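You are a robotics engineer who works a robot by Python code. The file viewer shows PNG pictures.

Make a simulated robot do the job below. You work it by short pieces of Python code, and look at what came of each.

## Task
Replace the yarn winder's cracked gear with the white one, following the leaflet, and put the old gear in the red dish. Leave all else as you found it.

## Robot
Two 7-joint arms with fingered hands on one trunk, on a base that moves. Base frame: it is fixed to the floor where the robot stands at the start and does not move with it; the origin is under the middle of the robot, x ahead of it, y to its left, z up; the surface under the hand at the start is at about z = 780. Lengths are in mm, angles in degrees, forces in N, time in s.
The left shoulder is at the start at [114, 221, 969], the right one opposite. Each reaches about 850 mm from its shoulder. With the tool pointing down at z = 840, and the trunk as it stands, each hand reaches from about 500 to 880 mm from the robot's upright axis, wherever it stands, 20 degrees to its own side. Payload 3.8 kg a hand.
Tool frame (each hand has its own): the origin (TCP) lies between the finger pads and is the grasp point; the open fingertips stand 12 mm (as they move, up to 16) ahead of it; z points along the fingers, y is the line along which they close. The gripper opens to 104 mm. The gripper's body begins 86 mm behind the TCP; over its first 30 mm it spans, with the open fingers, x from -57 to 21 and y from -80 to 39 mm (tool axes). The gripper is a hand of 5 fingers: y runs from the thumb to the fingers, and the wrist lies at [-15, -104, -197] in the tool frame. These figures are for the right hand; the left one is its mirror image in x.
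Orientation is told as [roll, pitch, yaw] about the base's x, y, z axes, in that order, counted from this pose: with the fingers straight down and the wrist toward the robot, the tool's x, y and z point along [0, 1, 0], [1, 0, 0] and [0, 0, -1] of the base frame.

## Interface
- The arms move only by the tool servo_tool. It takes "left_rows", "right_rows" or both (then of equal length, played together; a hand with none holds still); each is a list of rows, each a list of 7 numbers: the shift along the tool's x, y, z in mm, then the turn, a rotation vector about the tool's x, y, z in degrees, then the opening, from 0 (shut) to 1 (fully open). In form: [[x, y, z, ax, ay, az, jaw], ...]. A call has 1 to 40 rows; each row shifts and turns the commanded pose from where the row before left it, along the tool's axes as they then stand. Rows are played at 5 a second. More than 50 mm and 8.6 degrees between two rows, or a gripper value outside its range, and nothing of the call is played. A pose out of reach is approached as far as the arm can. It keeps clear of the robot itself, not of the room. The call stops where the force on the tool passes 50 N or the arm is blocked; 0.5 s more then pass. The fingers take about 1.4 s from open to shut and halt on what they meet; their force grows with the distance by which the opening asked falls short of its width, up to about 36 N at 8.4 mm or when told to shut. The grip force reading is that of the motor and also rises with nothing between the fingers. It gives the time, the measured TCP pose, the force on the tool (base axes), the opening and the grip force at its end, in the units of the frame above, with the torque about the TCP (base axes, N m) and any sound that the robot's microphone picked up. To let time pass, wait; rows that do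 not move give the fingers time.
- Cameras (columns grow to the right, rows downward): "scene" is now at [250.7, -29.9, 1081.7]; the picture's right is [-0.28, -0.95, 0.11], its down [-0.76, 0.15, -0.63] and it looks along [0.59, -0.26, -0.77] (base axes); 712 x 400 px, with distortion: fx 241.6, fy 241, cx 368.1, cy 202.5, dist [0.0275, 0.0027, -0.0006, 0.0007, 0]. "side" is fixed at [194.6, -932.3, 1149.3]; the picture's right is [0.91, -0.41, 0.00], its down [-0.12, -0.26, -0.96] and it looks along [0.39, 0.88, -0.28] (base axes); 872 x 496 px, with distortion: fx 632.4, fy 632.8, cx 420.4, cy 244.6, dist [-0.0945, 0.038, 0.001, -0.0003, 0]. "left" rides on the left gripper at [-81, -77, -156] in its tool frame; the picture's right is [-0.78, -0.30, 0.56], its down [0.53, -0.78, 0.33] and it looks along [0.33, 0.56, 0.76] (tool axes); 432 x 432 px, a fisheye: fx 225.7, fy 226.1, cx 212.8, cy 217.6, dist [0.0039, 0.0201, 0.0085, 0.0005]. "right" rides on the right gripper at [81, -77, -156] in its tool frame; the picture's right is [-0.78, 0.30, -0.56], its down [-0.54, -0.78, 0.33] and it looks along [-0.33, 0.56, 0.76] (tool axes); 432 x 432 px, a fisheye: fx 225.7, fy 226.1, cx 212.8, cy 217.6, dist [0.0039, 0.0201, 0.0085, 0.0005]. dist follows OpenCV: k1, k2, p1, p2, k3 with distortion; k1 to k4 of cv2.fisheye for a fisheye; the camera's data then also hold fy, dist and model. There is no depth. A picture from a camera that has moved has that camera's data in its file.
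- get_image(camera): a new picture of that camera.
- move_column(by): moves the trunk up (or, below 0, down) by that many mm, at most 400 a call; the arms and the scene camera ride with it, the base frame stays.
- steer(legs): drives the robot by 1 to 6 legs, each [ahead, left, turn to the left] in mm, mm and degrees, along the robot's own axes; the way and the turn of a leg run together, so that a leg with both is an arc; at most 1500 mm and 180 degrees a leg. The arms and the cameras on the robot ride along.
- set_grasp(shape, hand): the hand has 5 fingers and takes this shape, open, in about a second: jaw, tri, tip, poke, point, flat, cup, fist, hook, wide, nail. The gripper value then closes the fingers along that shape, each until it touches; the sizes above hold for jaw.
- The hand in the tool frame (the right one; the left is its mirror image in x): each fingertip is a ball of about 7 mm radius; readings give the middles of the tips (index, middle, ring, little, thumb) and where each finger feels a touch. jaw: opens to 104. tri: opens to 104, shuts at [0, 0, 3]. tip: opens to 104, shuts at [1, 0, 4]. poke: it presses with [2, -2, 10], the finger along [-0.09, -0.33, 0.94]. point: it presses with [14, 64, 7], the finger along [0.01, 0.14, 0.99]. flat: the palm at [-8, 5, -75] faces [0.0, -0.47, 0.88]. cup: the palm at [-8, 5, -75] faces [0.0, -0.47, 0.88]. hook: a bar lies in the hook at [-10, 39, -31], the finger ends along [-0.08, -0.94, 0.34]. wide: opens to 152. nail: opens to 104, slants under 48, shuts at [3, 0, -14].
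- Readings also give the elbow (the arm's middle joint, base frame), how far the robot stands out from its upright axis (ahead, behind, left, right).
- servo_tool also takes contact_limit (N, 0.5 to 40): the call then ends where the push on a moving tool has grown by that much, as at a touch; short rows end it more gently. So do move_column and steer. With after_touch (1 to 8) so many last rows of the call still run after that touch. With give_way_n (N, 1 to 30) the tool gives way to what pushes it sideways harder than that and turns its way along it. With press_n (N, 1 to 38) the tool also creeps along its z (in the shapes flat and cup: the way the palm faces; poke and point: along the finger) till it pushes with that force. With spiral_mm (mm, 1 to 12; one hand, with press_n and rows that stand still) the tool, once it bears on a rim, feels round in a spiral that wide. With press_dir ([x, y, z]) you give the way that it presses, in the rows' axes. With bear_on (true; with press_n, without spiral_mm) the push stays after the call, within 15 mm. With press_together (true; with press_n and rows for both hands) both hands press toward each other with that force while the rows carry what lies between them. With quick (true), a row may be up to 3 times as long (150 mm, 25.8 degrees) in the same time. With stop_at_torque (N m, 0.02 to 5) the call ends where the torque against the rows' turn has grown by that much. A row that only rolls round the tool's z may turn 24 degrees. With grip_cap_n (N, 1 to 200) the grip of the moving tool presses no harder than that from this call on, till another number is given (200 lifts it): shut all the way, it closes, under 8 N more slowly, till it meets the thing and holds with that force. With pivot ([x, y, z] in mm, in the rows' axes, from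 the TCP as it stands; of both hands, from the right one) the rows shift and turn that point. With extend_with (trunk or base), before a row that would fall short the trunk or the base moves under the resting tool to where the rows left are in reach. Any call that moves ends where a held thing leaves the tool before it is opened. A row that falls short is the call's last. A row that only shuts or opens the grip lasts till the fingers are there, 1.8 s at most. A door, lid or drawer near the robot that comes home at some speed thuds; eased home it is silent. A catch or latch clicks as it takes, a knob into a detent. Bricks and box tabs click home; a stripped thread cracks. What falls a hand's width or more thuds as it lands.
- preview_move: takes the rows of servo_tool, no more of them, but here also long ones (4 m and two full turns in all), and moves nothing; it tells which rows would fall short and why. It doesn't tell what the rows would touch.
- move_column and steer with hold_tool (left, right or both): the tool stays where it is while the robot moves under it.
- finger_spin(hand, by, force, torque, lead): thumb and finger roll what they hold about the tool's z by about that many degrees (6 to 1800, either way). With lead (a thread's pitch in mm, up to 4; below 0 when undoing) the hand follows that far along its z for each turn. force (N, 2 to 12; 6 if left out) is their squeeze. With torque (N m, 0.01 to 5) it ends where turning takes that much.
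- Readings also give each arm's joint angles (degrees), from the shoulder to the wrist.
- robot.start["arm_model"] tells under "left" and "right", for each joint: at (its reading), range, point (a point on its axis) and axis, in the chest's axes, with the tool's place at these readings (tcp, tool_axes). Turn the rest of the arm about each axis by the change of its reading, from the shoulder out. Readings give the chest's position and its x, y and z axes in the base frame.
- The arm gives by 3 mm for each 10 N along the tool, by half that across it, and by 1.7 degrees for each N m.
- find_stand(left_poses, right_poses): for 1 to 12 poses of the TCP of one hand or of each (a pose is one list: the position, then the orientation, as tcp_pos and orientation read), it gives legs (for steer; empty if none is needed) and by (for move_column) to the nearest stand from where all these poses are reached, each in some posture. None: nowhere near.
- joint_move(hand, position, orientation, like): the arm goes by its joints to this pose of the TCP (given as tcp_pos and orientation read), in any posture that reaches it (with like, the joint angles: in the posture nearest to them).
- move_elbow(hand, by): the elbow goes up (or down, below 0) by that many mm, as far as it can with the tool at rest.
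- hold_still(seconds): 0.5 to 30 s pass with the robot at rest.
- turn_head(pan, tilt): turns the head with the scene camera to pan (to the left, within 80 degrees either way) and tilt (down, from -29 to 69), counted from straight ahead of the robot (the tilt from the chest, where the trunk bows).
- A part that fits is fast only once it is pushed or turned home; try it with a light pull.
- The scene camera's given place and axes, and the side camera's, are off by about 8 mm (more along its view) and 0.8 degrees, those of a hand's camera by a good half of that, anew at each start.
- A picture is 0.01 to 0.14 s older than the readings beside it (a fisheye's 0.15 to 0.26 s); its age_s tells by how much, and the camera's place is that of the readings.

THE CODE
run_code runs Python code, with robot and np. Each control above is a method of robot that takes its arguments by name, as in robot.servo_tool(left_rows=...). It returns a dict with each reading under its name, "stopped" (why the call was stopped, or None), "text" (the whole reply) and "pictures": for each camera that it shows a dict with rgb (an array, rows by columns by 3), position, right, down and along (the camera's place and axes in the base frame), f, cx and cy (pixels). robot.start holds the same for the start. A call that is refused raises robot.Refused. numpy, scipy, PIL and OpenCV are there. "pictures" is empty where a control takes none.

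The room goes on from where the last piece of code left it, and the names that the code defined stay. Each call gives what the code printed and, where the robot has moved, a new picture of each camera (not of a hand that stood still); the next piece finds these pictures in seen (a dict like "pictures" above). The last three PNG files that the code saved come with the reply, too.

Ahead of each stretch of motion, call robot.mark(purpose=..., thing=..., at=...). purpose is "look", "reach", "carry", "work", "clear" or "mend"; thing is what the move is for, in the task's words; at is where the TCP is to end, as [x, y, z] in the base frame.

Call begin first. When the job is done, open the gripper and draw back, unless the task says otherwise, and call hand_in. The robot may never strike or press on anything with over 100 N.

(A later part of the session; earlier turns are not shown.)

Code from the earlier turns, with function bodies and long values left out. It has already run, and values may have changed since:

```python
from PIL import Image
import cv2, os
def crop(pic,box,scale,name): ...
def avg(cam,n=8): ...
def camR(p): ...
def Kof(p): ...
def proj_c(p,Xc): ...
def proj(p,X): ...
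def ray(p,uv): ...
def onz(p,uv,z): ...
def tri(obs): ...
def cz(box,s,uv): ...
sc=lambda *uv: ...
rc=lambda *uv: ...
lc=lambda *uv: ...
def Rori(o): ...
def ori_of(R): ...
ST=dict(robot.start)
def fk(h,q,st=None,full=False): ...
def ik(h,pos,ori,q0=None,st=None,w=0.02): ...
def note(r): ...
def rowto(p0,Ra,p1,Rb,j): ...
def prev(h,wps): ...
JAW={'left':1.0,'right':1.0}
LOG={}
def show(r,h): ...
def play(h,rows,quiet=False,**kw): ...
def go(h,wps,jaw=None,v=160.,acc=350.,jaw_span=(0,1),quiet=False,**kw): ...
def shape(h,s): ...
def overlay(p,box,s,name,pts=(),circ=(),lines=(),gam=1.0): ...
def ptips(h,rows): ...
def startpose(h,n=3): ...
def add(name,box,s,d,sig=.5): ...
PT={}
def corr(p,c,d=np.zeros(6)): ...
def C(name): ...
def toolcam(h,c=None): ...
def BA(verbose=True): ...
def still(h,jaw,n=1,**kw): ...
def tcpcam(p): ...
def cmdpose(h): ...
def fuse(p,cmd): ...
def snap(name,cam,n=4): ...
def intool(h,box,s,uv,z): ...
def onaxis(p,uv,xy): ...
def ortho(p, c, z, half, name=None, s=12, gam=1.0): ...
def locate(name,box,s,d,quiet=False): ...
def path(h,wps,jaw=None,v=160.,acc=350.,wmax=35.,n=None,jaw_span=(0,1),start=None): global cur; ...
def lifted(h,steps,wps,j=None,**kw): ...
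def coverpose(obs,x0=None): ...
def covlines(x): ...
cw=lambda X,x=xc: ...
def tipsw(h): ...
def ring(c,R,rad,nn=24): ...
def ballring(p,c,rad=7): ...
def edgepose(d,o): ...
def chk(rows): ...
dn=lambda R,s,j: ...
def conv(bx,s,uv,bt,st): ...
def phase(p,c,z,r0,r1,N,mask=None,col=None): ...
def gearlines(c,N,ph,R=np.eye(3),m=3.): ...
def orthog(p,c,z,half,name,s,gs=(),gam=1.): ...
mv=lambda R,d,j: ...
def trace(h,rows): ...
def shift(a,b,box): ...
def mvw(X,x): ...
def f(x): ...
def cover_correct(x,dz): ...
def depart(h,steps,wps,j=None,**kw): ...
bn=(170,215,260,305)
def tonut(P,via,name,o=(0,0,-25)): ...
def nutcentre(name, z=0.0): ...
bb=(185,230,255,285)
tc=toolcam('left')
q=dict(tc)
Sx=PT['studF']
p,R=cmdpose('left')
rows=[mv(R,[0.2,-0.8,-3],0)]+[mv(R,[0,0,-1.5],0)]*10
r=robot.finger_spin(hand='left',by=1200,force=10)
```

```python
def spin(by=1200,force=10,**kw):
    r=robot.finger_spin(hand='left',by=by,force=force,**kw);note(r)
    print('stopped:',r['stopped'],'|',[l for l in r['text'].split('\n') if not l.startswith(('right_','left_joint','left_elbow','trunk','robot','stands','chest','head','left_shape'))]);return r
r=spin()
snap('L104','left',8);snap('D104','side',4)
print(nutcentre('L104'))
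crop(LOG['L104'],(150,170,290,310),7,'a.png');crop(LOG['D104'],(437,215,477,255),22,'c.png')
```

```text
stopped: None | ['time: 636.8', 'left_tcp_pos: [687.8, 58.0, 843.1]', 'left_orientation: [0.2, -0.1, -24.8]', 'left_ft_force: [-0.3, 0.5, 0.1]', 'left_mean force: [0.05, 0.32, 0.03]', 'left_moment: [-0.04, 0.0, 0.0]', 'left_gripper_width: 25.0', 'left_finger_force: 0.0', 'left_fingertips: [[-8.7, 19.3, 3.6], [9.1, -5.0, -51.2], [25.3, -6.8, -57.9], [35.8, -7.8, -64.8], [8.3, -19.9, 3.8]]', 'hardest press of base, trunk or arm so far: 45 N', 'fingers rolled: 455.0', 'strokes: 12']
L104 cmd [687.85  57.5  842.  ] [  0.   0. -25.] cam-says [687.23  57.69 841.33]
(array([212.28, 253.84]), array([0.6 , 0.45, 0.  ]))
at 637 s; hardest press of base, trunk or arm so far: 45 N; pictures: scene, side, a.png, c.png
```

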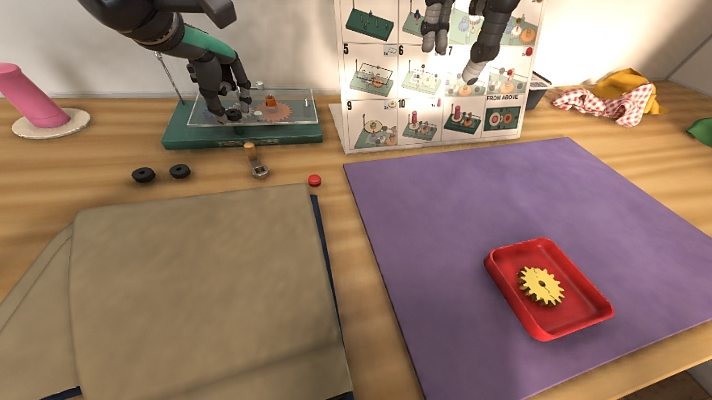

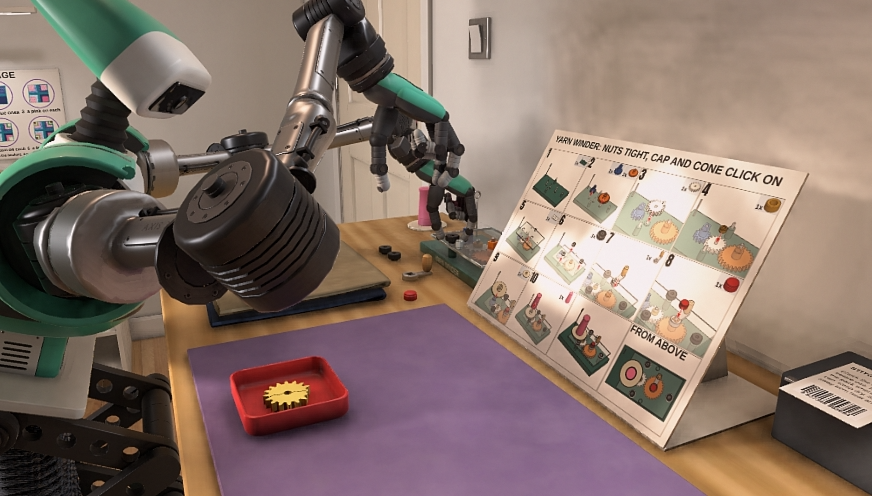

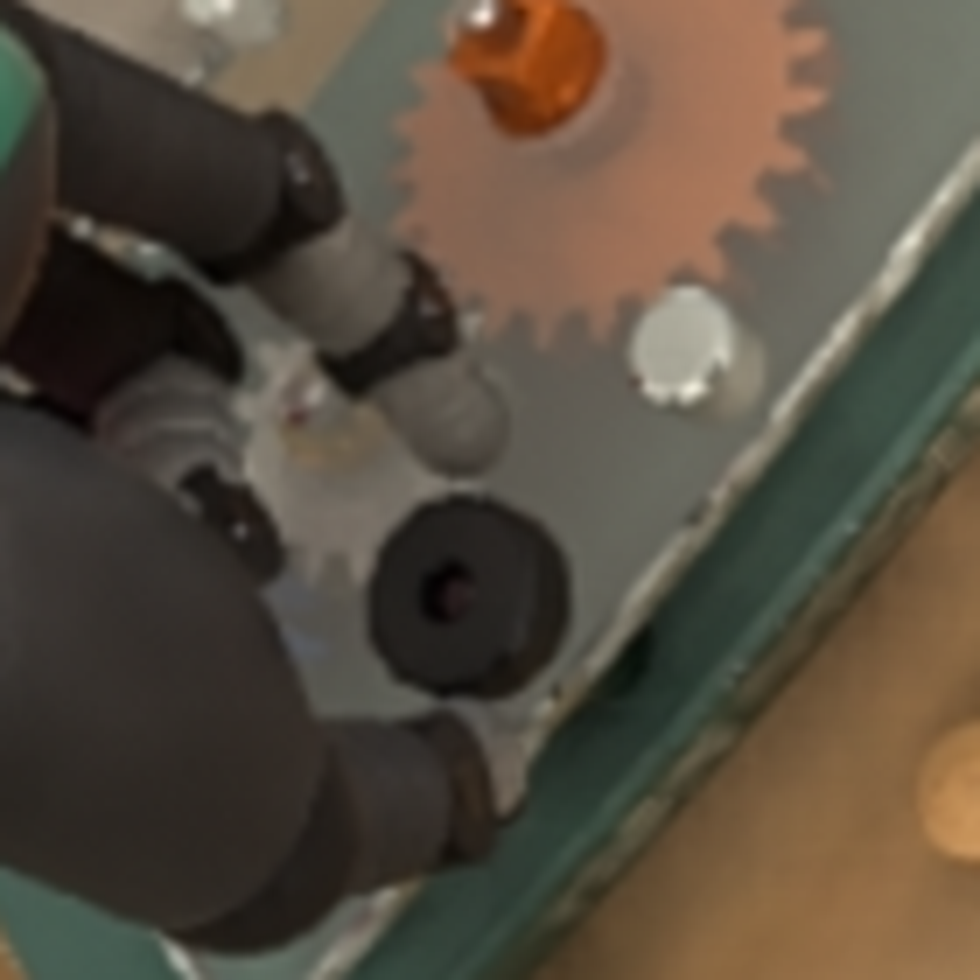

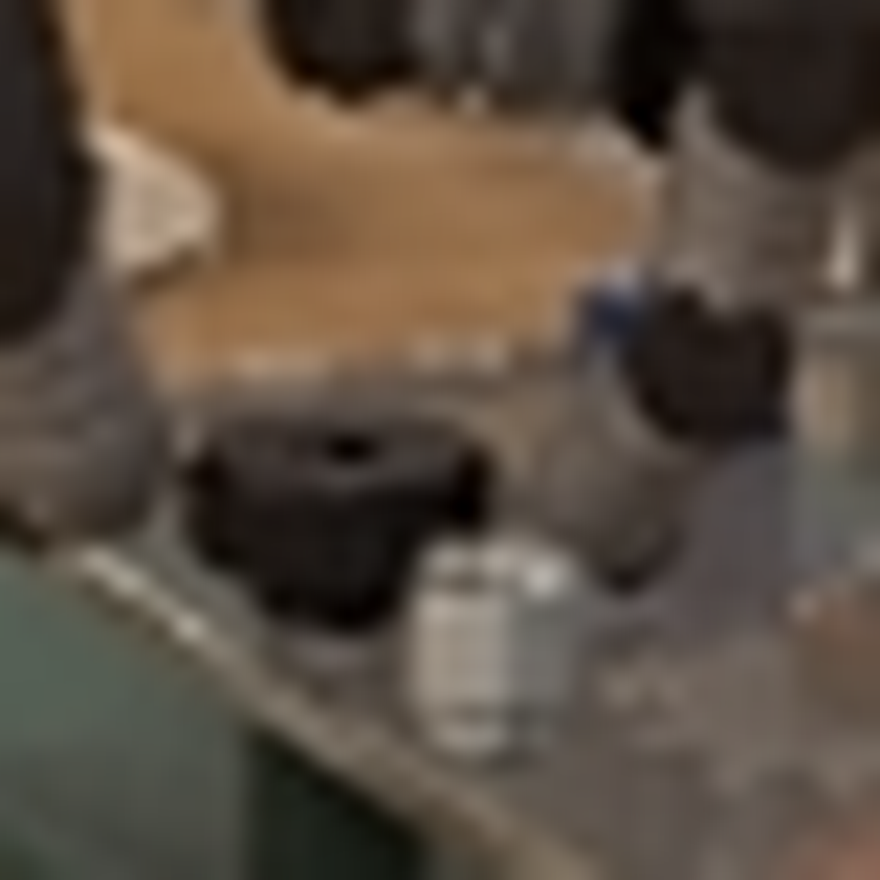

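```python
print([k for k in LOG])
ks=[k for k in LOG if LOG[k].get('cam')=='side'][:6]
print(ks,[LOG[k]['st']['time'] for k in ks])
ims=[Image.fromarray(LOG[k]['rgb']).crop((437,220,477,255)).resize((480,420),Image.BICUBIC) for k in ks[:3]+['D102','D103','D104']]
W=Image.new('RGB',(1440,840))
for i,im in enumerate(ims): W.paste(im,((i%3)*480,(i//3)*420))
W=np.array(W);W[[215,635],::4]=(0,255,0);Image.fromarray(W).save('a.png')
```

```text
['0side', '0scene', '0left', '0right', 'L1', 'S1', 'L2', 'L3', 'L4', 'D4', 'L5', 'S5', 'D5', 'L6', 'D6', 'L7', 'L8', 'S8', 'L9', 'S9', 'L10', 'S10', 'L11', 'S11', 'L12', 'S12', 'L13', 'L14', 'S14', 'L15', 'S15', 'L16', 'S16', 'L17', 'S17', 'D17', 'L18', 'S18', 'D18', 'L19', 'L20', 'S20', 'L21', 'L22', 'D22', 'S22', 'L23', 'S23', 'L24', 'S24', 'L25', 'S25', 'L26', 'L27', 'S27', 'L28', 'L29', 'S29', 'L30', 'L31', 'D31', 'L32', 'S32', 'L33', 'L34', 'S34', 'L35', 'L36', 'L37', 'D37', 'L38', 'D38', 'L39', 'L40', 'L41', 'S41', 'L42', 'L43', 'L44', 'L45', 'L46', 'S46', 'D46', 'L47', 'S47', 'D47', 'L48', 'S48', 'D48', 'L49', 'S49', 'D49', 'L50', 'S50', 'D50', 'L51', 'S51', 'D51', 'L52', 'S52', 'D52', 'L53', 'S53', 'D53', 'L54', 'S54', 'D54', 'L55', 'D55', 'S55', 'L56', 'D56', 'S56', 'L57', 'D57', 'L58', 'D58', 'S58', 'L59', 'D59', 'S59', 'L60', 'S60', 'L61', 'L62', 'S62', 'D62', 'L63', 'L64', 'D64', 'S64', 'L65', 'D65', 'L66', 'D66', 'L67', 'D67', 'L68', 'D68', 'L69', 'S69', 'D69', 'R70', 'L70', 'D70', 'R71', 'L71', 'D71', 'R72', 'R73', 'D73', 'R74', 'S74', 'R75', 'R76', 'R77', 'R78', 'R79', 'R80', 'L80', 'S80', 'R81', 'S81', 'D81', 'R82', 'L82', 'D82', 'S82', 'R83', 'L83', 'D83', 'S83', 'R84', 'L84', 'D84', 'R85', 'L85', 'D85', 'L86', 'D86', 'S86', 'L87', 'D87', 'L88', 'S88', 'D88', 'L89', 'S89', 'D89', 'L90', 'L91', 'L92', 'D92', 'S92', 'L93',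 'L94', 'L95', 'D95', 'S95', 'R95', 'L96', 'D96', 'S96', 'R96', 'L97', 'D97', 'S97', 'L98', 'D98', 'S98', 'L99', 'S100', 'D100', 'L100', 'L101', 'S101', 'D101', 'L102', 'S102', 'D102', 'L103', 'D103', 'L104', 'D104']
['0side', 'D4', 'D5', 'D6', 'D17', 'D18'] [0.0, 9.4, 12.8, 14.8, 38.9, 43.0]
at 637 s; hardest press of base, trunk or arm so far: 45 N; pictures: a.png
```

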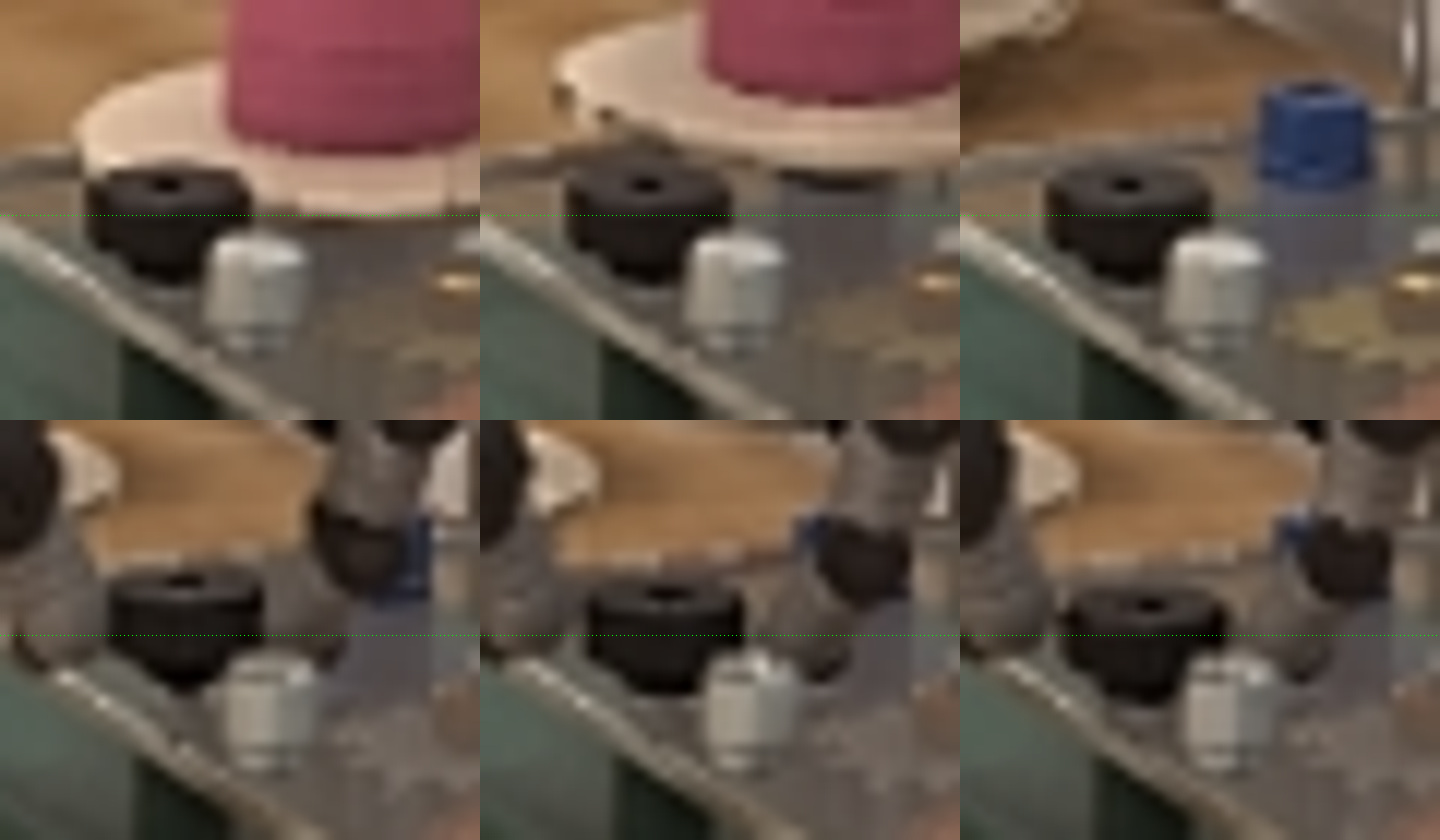

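```python
r=spin(by=400,force=11,torque=0.15)
snap('L105','left',8);snap('D105','side',4)
print(nutcentre('L105'))
crop(LOG['L105'],(150,170,290,310),7,'a.png');crop(LOG['D105'],(437,215,477,255),22,'c.png')
```

```text
stopped: the twist at the wrist rose to the torque asked for | ['time: 672.1', 'left_tcp_pos: [684.8, 60.5, 840.9]', 'left_orientation: [-0.2, 0.2, -24.8]', 'left_ft_force: [-0.7, -1.0, 0.4]', 'left_moment: [0.02, -0.03, -0.02]', 'left_gripper_width: 43.1', 'left_finger_force: 0.0', 'left_fingertips: [[0.3, 28.2, 4.3], [9.1, -4.4, -47.3], [25.0, -6.8, -54.8], [34.9, -7.3, -60.6], [0.2, -28.8, 3.2]]', 'hardest press of base, trunk or arm so far: 45 N', 'fingers rolled: 297.0', 'strokes: 11', 'stopped: the twist at the wrist rose to the torque asked for']
L105 cmd [685.1   59.95 841.  ] [  0.05   0.17 -24.84] cam-says [685.77  60.4  840.28]
(array([211.76, 249.56]), array([-0.26,  4.23,  0.  ]))
at 672 s; hardest press of base, trunk or arm so far: 45 N; pictures: scene, left, side, a.png, c.png
```

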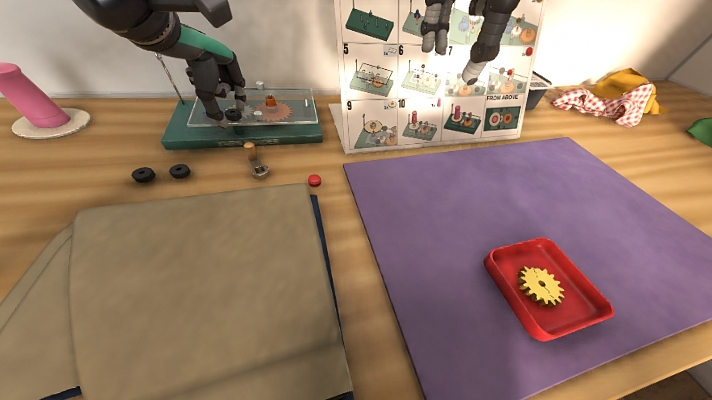

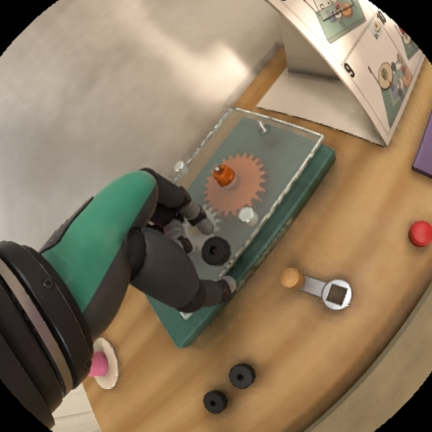

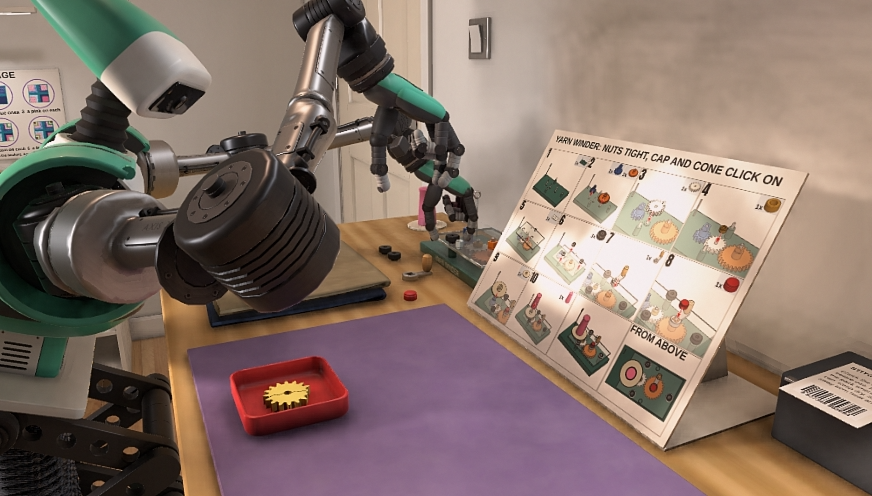

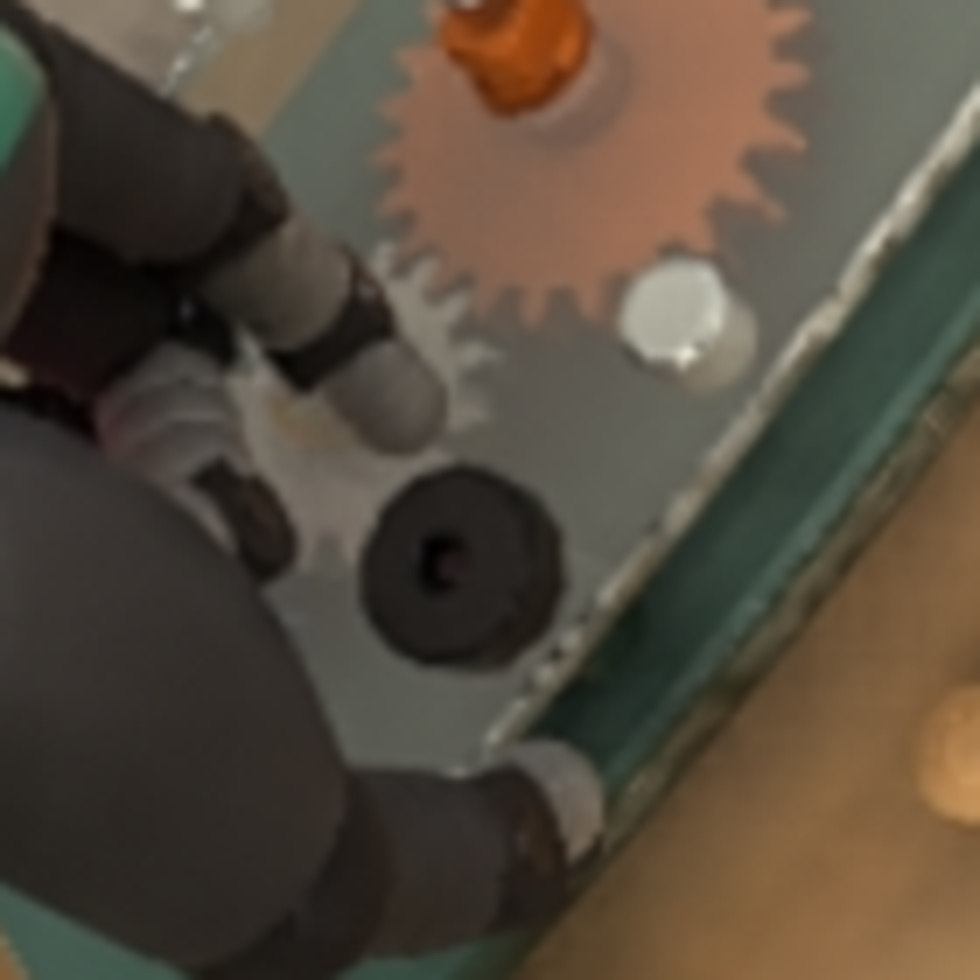

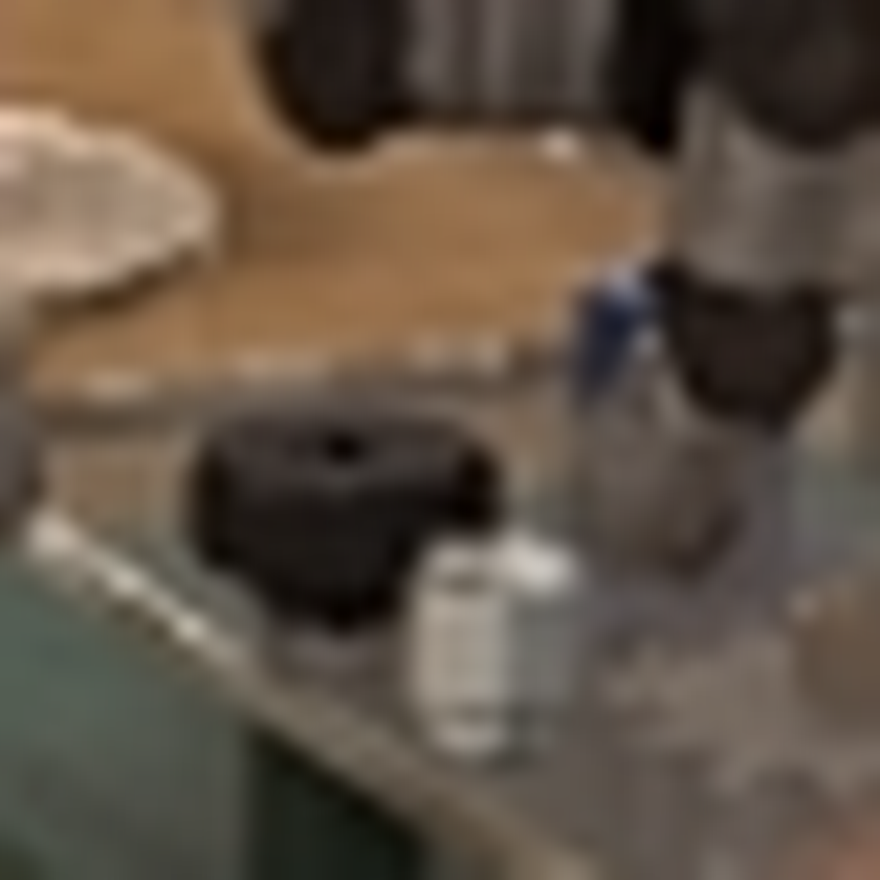

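```python
JAW['left']=0.41
def darkcentre(name,P,z,rad=8.5):
    c=C(name);g=cv2.cvtColor(LOG[name]['rgb'],cv2.COLOR_RGB2GRAY).astype(float);u0=proj(c,np.array([P[0],P[1],z]))[0]
    yy,xx=np.mgrid[:g.shape[0],:g.shape[1]];m=np.hypot(xx-u0[0],yy-u0[1])<rad
    face=np.median(g[m]);w=np.clip(face-g-0.25*(face-g[m].min()),0,None)*m
    uv=np.array([(w*xx).sum(),(w*yy).sum()])/w.sum();return uv,onz(c,uv,z)
for nm in ['L101','L102','L104','L105']:
    print(nm,[darkcentre(nm,PT[k],794.5,6)[1] for k in('n2','n3')])
overlay(C('L104'),(190,355,270,425),12,'a.png',circ=[((*PT['n2'][:2],794.5),12),((*PT['n3'][:2],794.5),12)],gam=.6)
```

```text
L101 [array([607.18, 142.73, 794.5 ]), array([606.37, 188.72, 794.5 ])]
L102 [array([607.41, 143.83, 794.5 ]), array([606.32, 189.64, 794.5 ])]
L104 [array([607.58, 143.16, 794.5 ]), array([606.29, 189.11, 794.5 ])]
L105 [array([605.94, 141.79, 794.5 ]), array([603.98, 187.66, 794.5 ])]
at 672 s; hardest press of base, trunk or arm so far: 45 N; pictures: a.png
```

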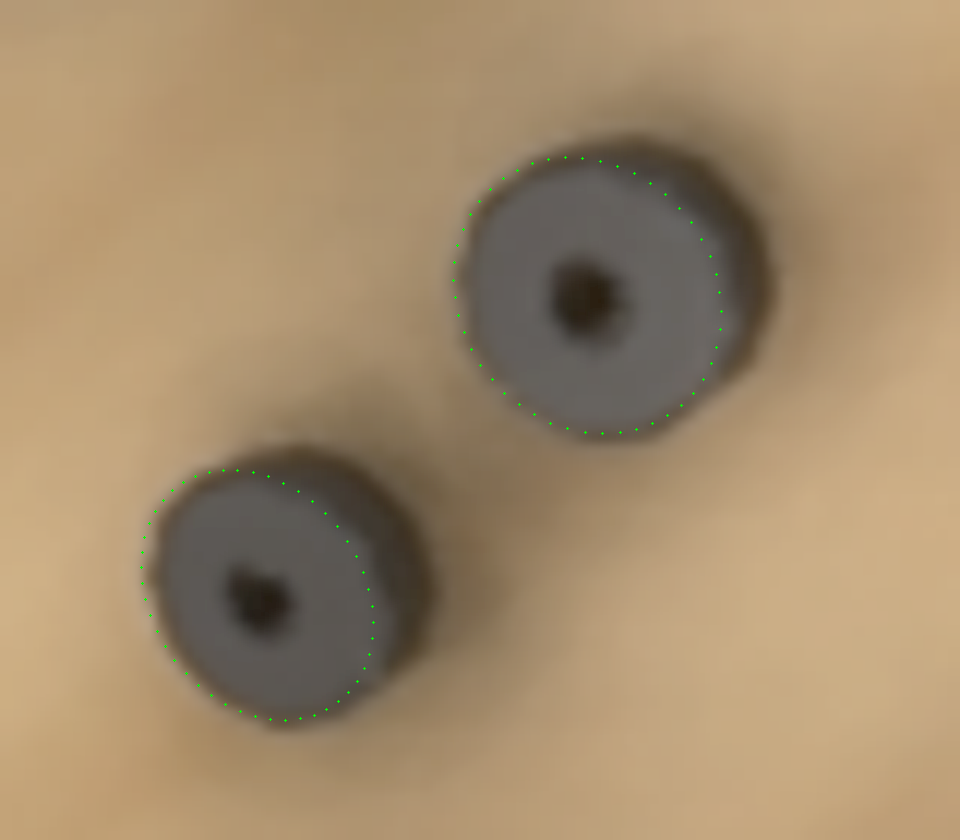

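```python
def tonut2(P,via,name,o=(0,0,-25),j0=None):
    P=np.array([P[0],P[1],793.4])
    r=depart('left',[4,8,10],via+[(P+[0,0,17],o)],j=j0,jaw=0.36,v=170,acc=330,jaw_span=(0.3,.7))
    r=play('left',path('left',[(P,o)],v=24)+[[0,0,0,0,0,0,.36]],contact_limit=3)
    snap(name,'left',8);crop(LOG[name],bn,10,'a.png');print(nutcentre(name,-1.2))
o=(0,0,-25)
robot.mark(purpose='reach',thing='thumb nut',at=[606.,143.,793.4])
tonut2((606,143),[((670,76,872),o),((618,132,855),o)],'L106',j0=0.41)
```

```text
stopped: None | t 674.4
left pos [606.9, 143.0, 810.9] ori [-0.1, -0.1, -24.8] F [-0.3, 0.5, 0.0] M [-0.02, -0.02, -0.01] w 38.4 ff 0.1
  tips [[0.9, 25.1, 3.8], [9.1, -4.4, -47.3], [25.0, -6.8, -54.8], [36.0, -9.3, -62.2], [0.1, -27.3, 2.7]] q [100.2, 54.5, -71.4, 109.6, 68.9, -68.6, 30.7]
  > left joints allow a turn about the tool's z of: [170.0, -170.0]
  > hardest press of base, trunk or arm so far: 45 N
stopped: None | t 675.8
left pos [605.1, 143.2, 792.9] ori [-0.1, -0.1, -24.8] F [0.0, 0.1, -0.1] M [0.0, -0.01, -0.01] w 38.4 ff 0.1
  tips [[0.9, 25.1, 3.8], [9.1, -4.4, -47.3], [25.0, -6.8, -54.8], [36.0, -9.3, -62.2], [0.1, -27.3, 2.7]] q [98.3, 54.9, -72.1, 110.0, 67.2, -66.9, 31.1]
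  > left joints allow a turn about the tool's z of: [170.0, -160.0]
  > hardest press of base, trunk or arm so far: 45 N
L106 cmd [605.65 143.   793.  ] [  0.     0.   -24.99] cam-says [605.28 143.65 792.  ]
(array([211.54, 253.13]), array([ 0.43,  0.76, -1.2 ]))
at 676 s; hardest press of base, trunk or arm so far: 45 N; pictures: scene, left, side, a.png
```

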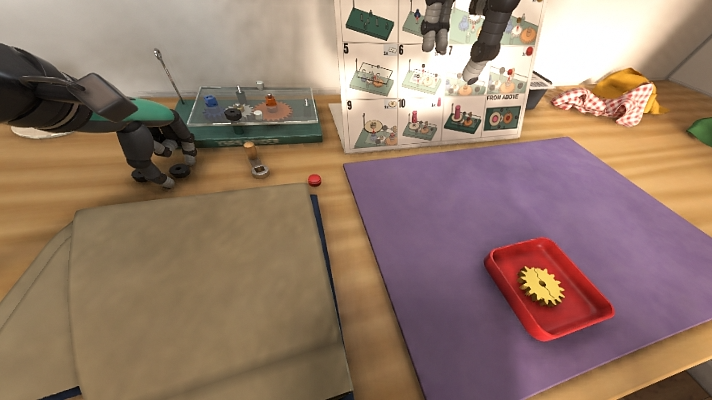

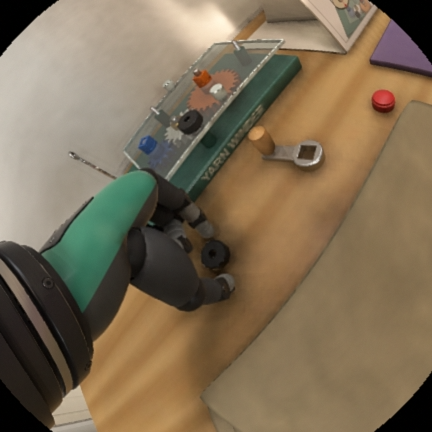

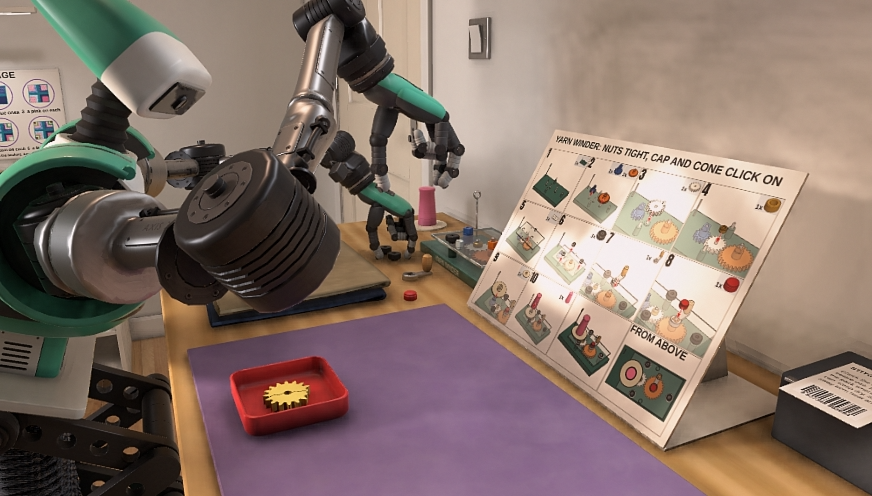

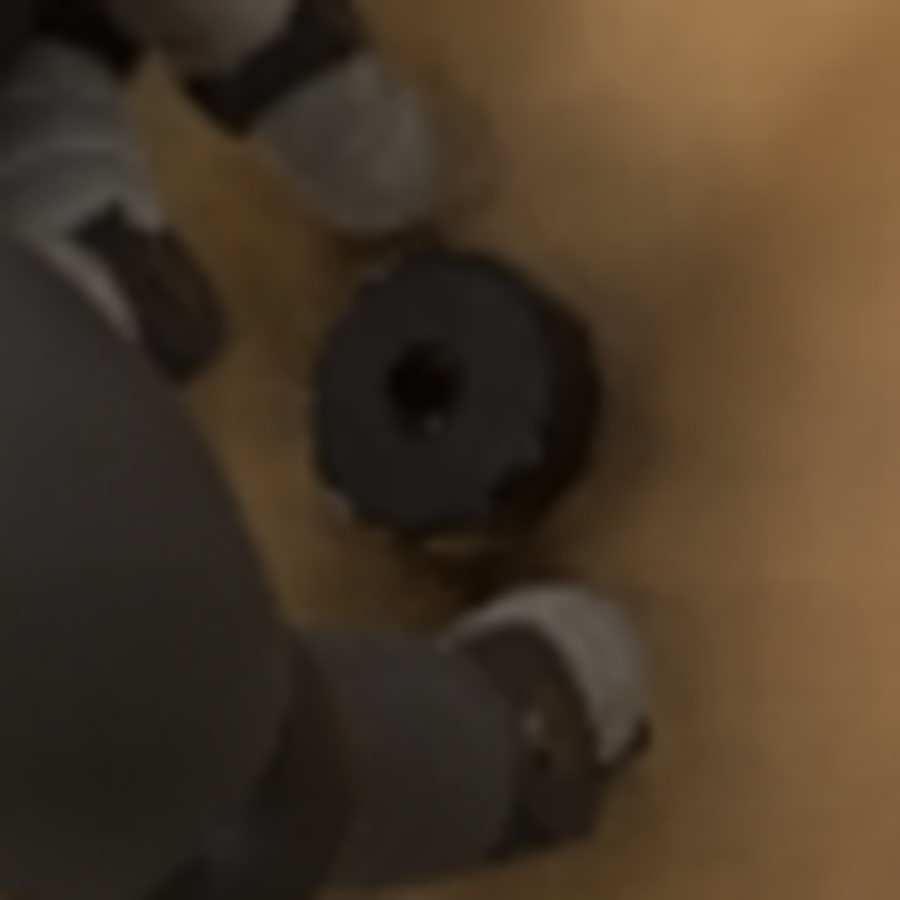

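```python
r=play('left',[[0,0,0,0,0,0,0]],grip_cap_n=8,quiet=True)
print(ST['left_gripper_width'],ST['left_finger_force'],ST.get('left_touch'))
assert 18<ST['left_gripper_width']<27
S=PT['studR']
robot.mark(purpose='carry',thing='thumb nut',at=[float(S[0]),float(S[1]),842.5])
o=(0,0,-55)
r=depart('left',[3,7],[((618,128,852),(0,0,-30)),((690,10,880),(0,0,-48)),((S[0]-5,S[1]+10,874),o),((S[0],S[1],857),o)],j=0,v=160,acc=300)
still('left',0,2,quiet=True)
snap('L107','left',8);snap('S107','scene',6);snap('D107','side',4)
print(nutcentre('L107',-1.5))
def nutview(nm,z=-1.5,gam=.55):
    p=LOG[nm];q=dict(toolcam('left'));q['rgb']=p['rgb']
    for k in ['dist','model','fx','fy','f','cx','cy']:
        if k in p and k not in q: q[k]=p[k]
    c=nutcentre(nm,z)[1]
    overlay(q,(185,230,255,285),14,'a.png',pts=[c,c+[0,0,p['cmd'][0][2]-z*0-838-z],c+[0,0,p['cmd'][0][2]-827-z]],circ=[(c,12),(c+[0,0,9],12)],lines=[(c,c+[0,0,45])],gam=gam)
nutview('L107')
u=proj(C('S107'),S)[0].round().astype(int);bx=(u[0]-20,u[1]-25,u[0]+20,u[1]+15);print(bx)
overlay(C('S107'),bx,22,'b.png',pts=[S],lines=[((S[0],S[1],827),(S[0],S[1],858))],gam=.7)
crop(LOG['L107'],(0,0,432,432),2.2,'c.png')
```

```text
19.0 7.6 [[0.1, 12.1, 3.7], None, None, None, [-0.8, -12.7, 3.6]]
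stopped: None | t 680.6
left pos [734.9, -71.6, 857.4] ori [-0.3, 0.0, -55.0] F [-0.2, -0.2, 0.3] M [-0.04, 0.0, -0.03] w 20.5 ff 7.6
  tips [[0.3, 16.8, 3.6], [7.8, -1.9, -58.5], [25.6, -4.0, -64.9], [37.4, -4.7, -70.8], [-2.2, -19.2, 3.0]] q [114.0, -3.3, -72.3, 31.0, 90.5, -67.0, -23.1]
  > left_touch: [[-0.5, 12.0, 3.8], -, -, -, [-2.1, -12.2, 3.4]]
  > left joints allow a turn about the tool's z of: [0.0, -80.0]
  > hardest press of base, trunk or arm so far: 45 N
L107 cmd [734.95 -71.   857.  ] [  0.   0. -55.] cam-says [734.84 -70.92 855.78]
(array([212.2 , 253.96]), array([-0.06, -0.4 , -1.5 ]))
(np.int64(286), np.int64(73), np.int64(326), np.int64(113))
at 681 s; hardest press of base, trunk or arm so far: 45 N; pictures: scene, left, side, a.png, b.png, c.png
```

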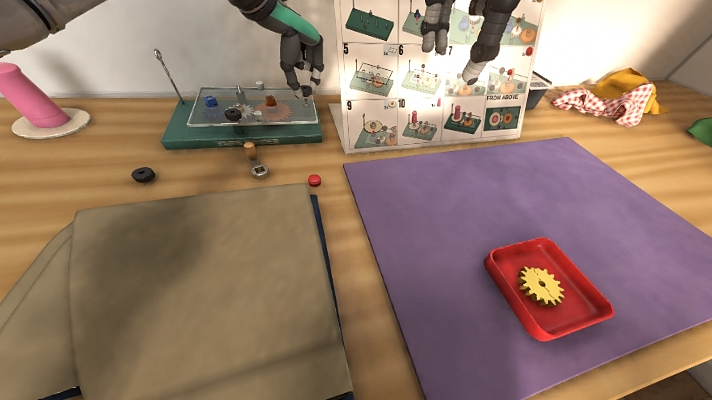

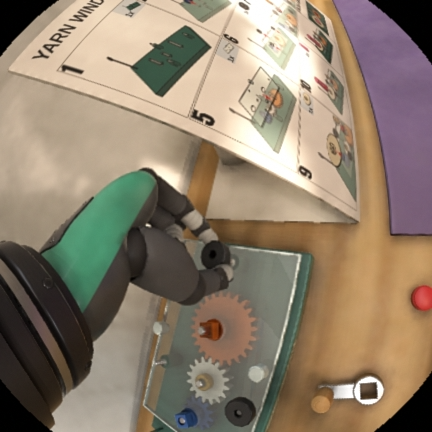

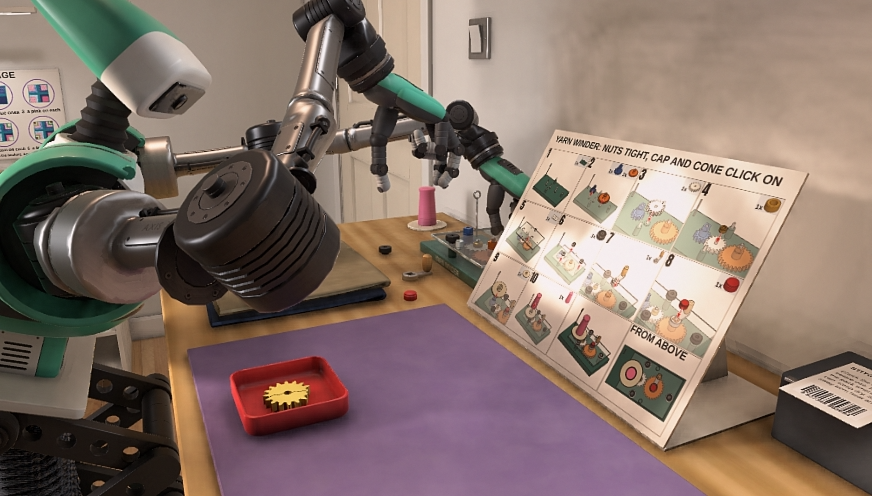

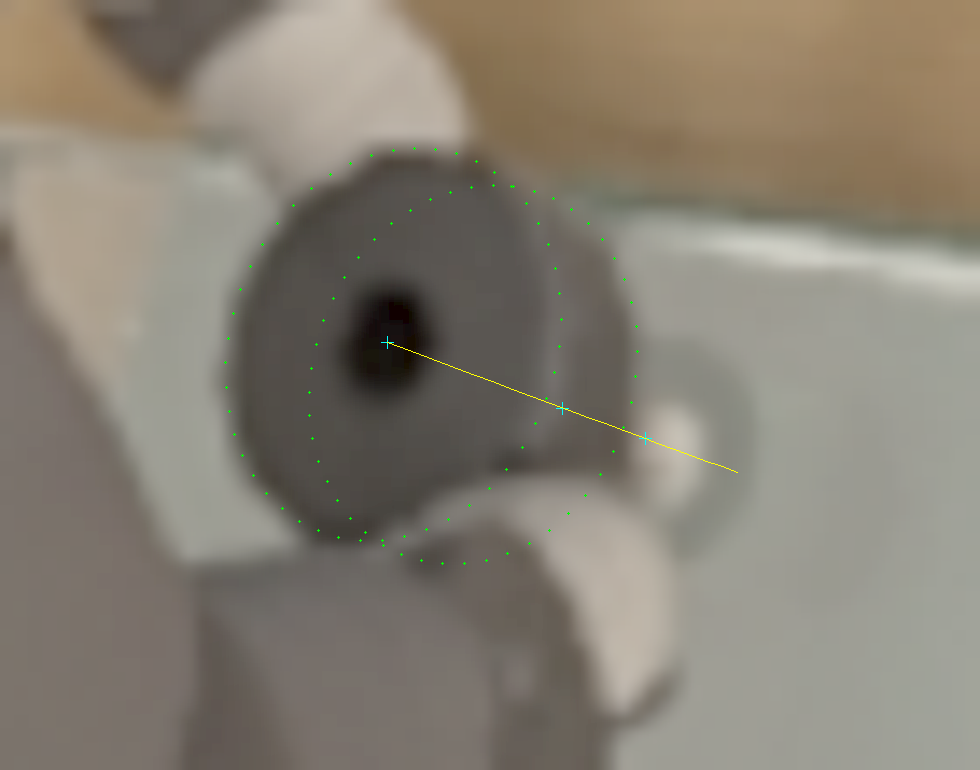

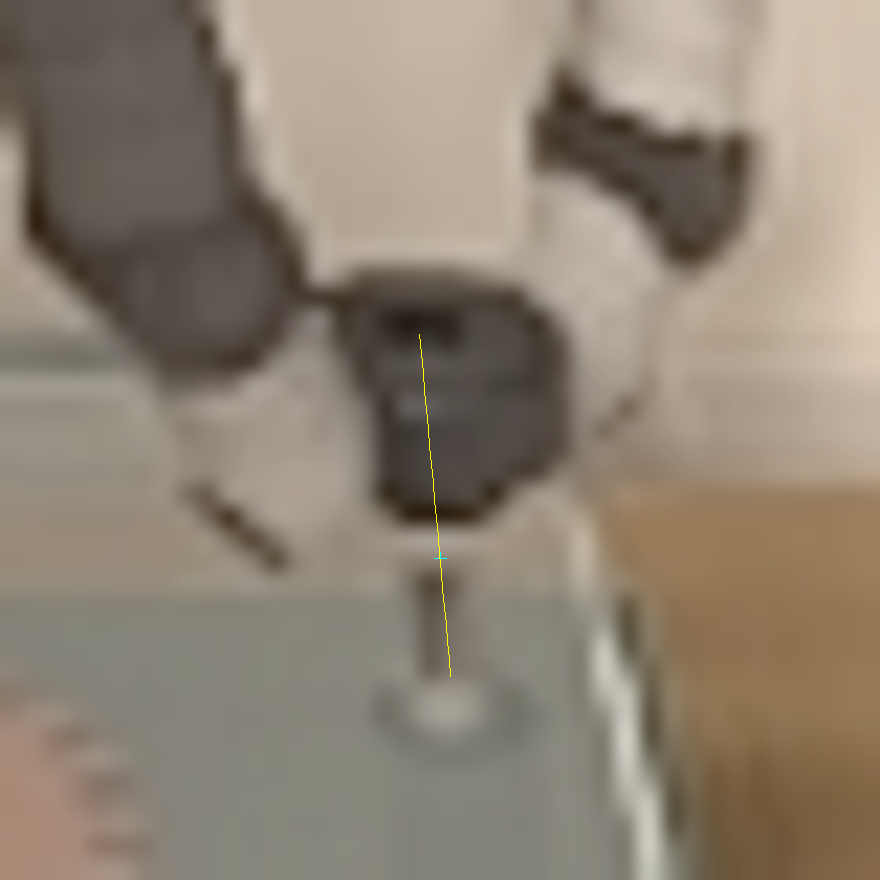

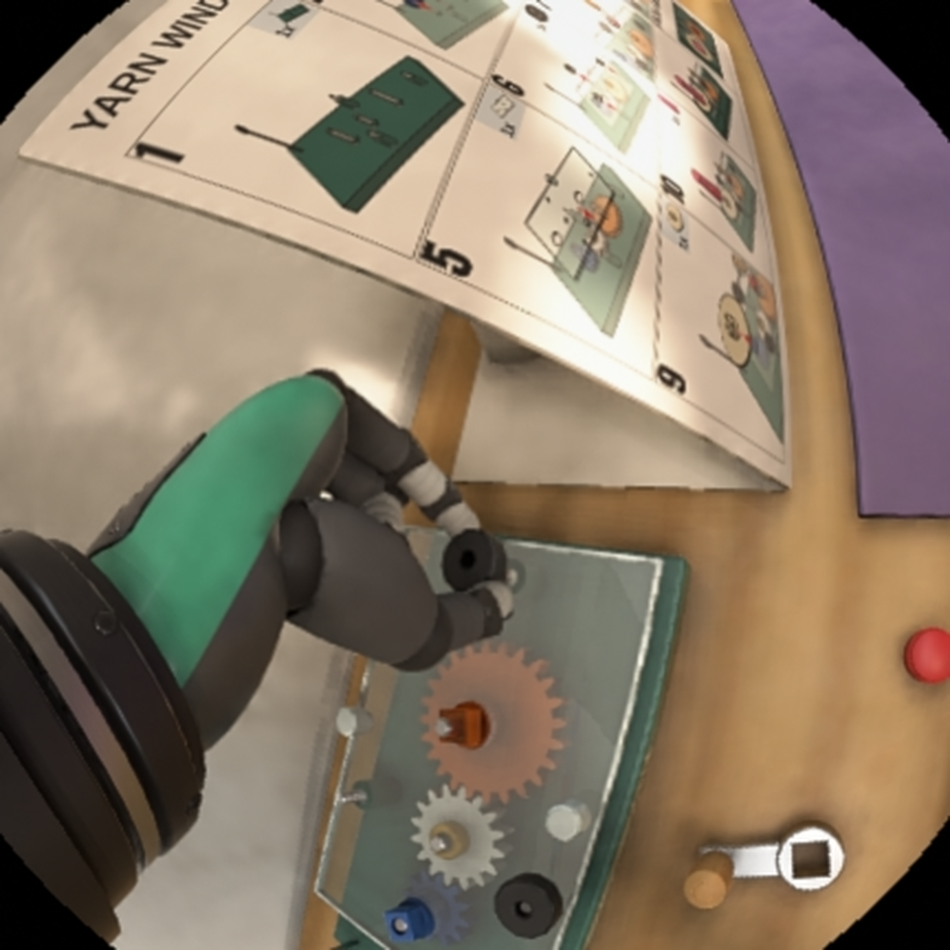

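```python
p,R=cmdpose('left')
rows=[mv(R,[0,0,-3],0)]+[mv(R,[0,0,-1.5],0)]*9
r=play('left',rows,contact_limit=2.5)
print(cmdpose('left')[0])
snap('L108','left',8);snap('S108','scene',6)
print(nutcentre('L108',-1.5))
crop(LOG['L108'],(150,190,290,330),7,'a.png');crop(LOG['S108'],bx,22,'b.png')
```

```text
stopped: None | t 683.3
left pos [734.0, -71.8, 841.2] ori [-0.3, -0.1, -55.0] F [0.0, 0.1, 1.5] M [-0.02, 0.0, 0.02] w 20.5 ff 8.0
  tips [[0.3, 16.8, 3.6], [7.8, -1.9, -58.5], [25.6, -4.0, -64.9], [37.4, -4.7, -70.8], [-0.6, -19.8, 2.9]] q [114.9, -1.9, -80.9, 32.4, 98.4, -63.4, -23.1]
  > left_touch: [[0.0, 11.8, 3.4], -, -, -, [-1.5, -12.7, 3.2]]
  > left joints allow a turn about the tool's z of: [0.0, -80.0]
  > hardest press of base, trunk or arm so far: 45 N
[735. -71. 841.]
L108 cmd [735. -71. 841.] [  0.   0. -55.] cam-says [735.92 -71.33 841.26]
(array([211.64, 253.43]), array([ 0.27,  0.31, -1.5 ]))
at 683 s; hardest press of base, trunk or arm so far: 45 N; pictures: scene, left, side, a.png, b.png
```

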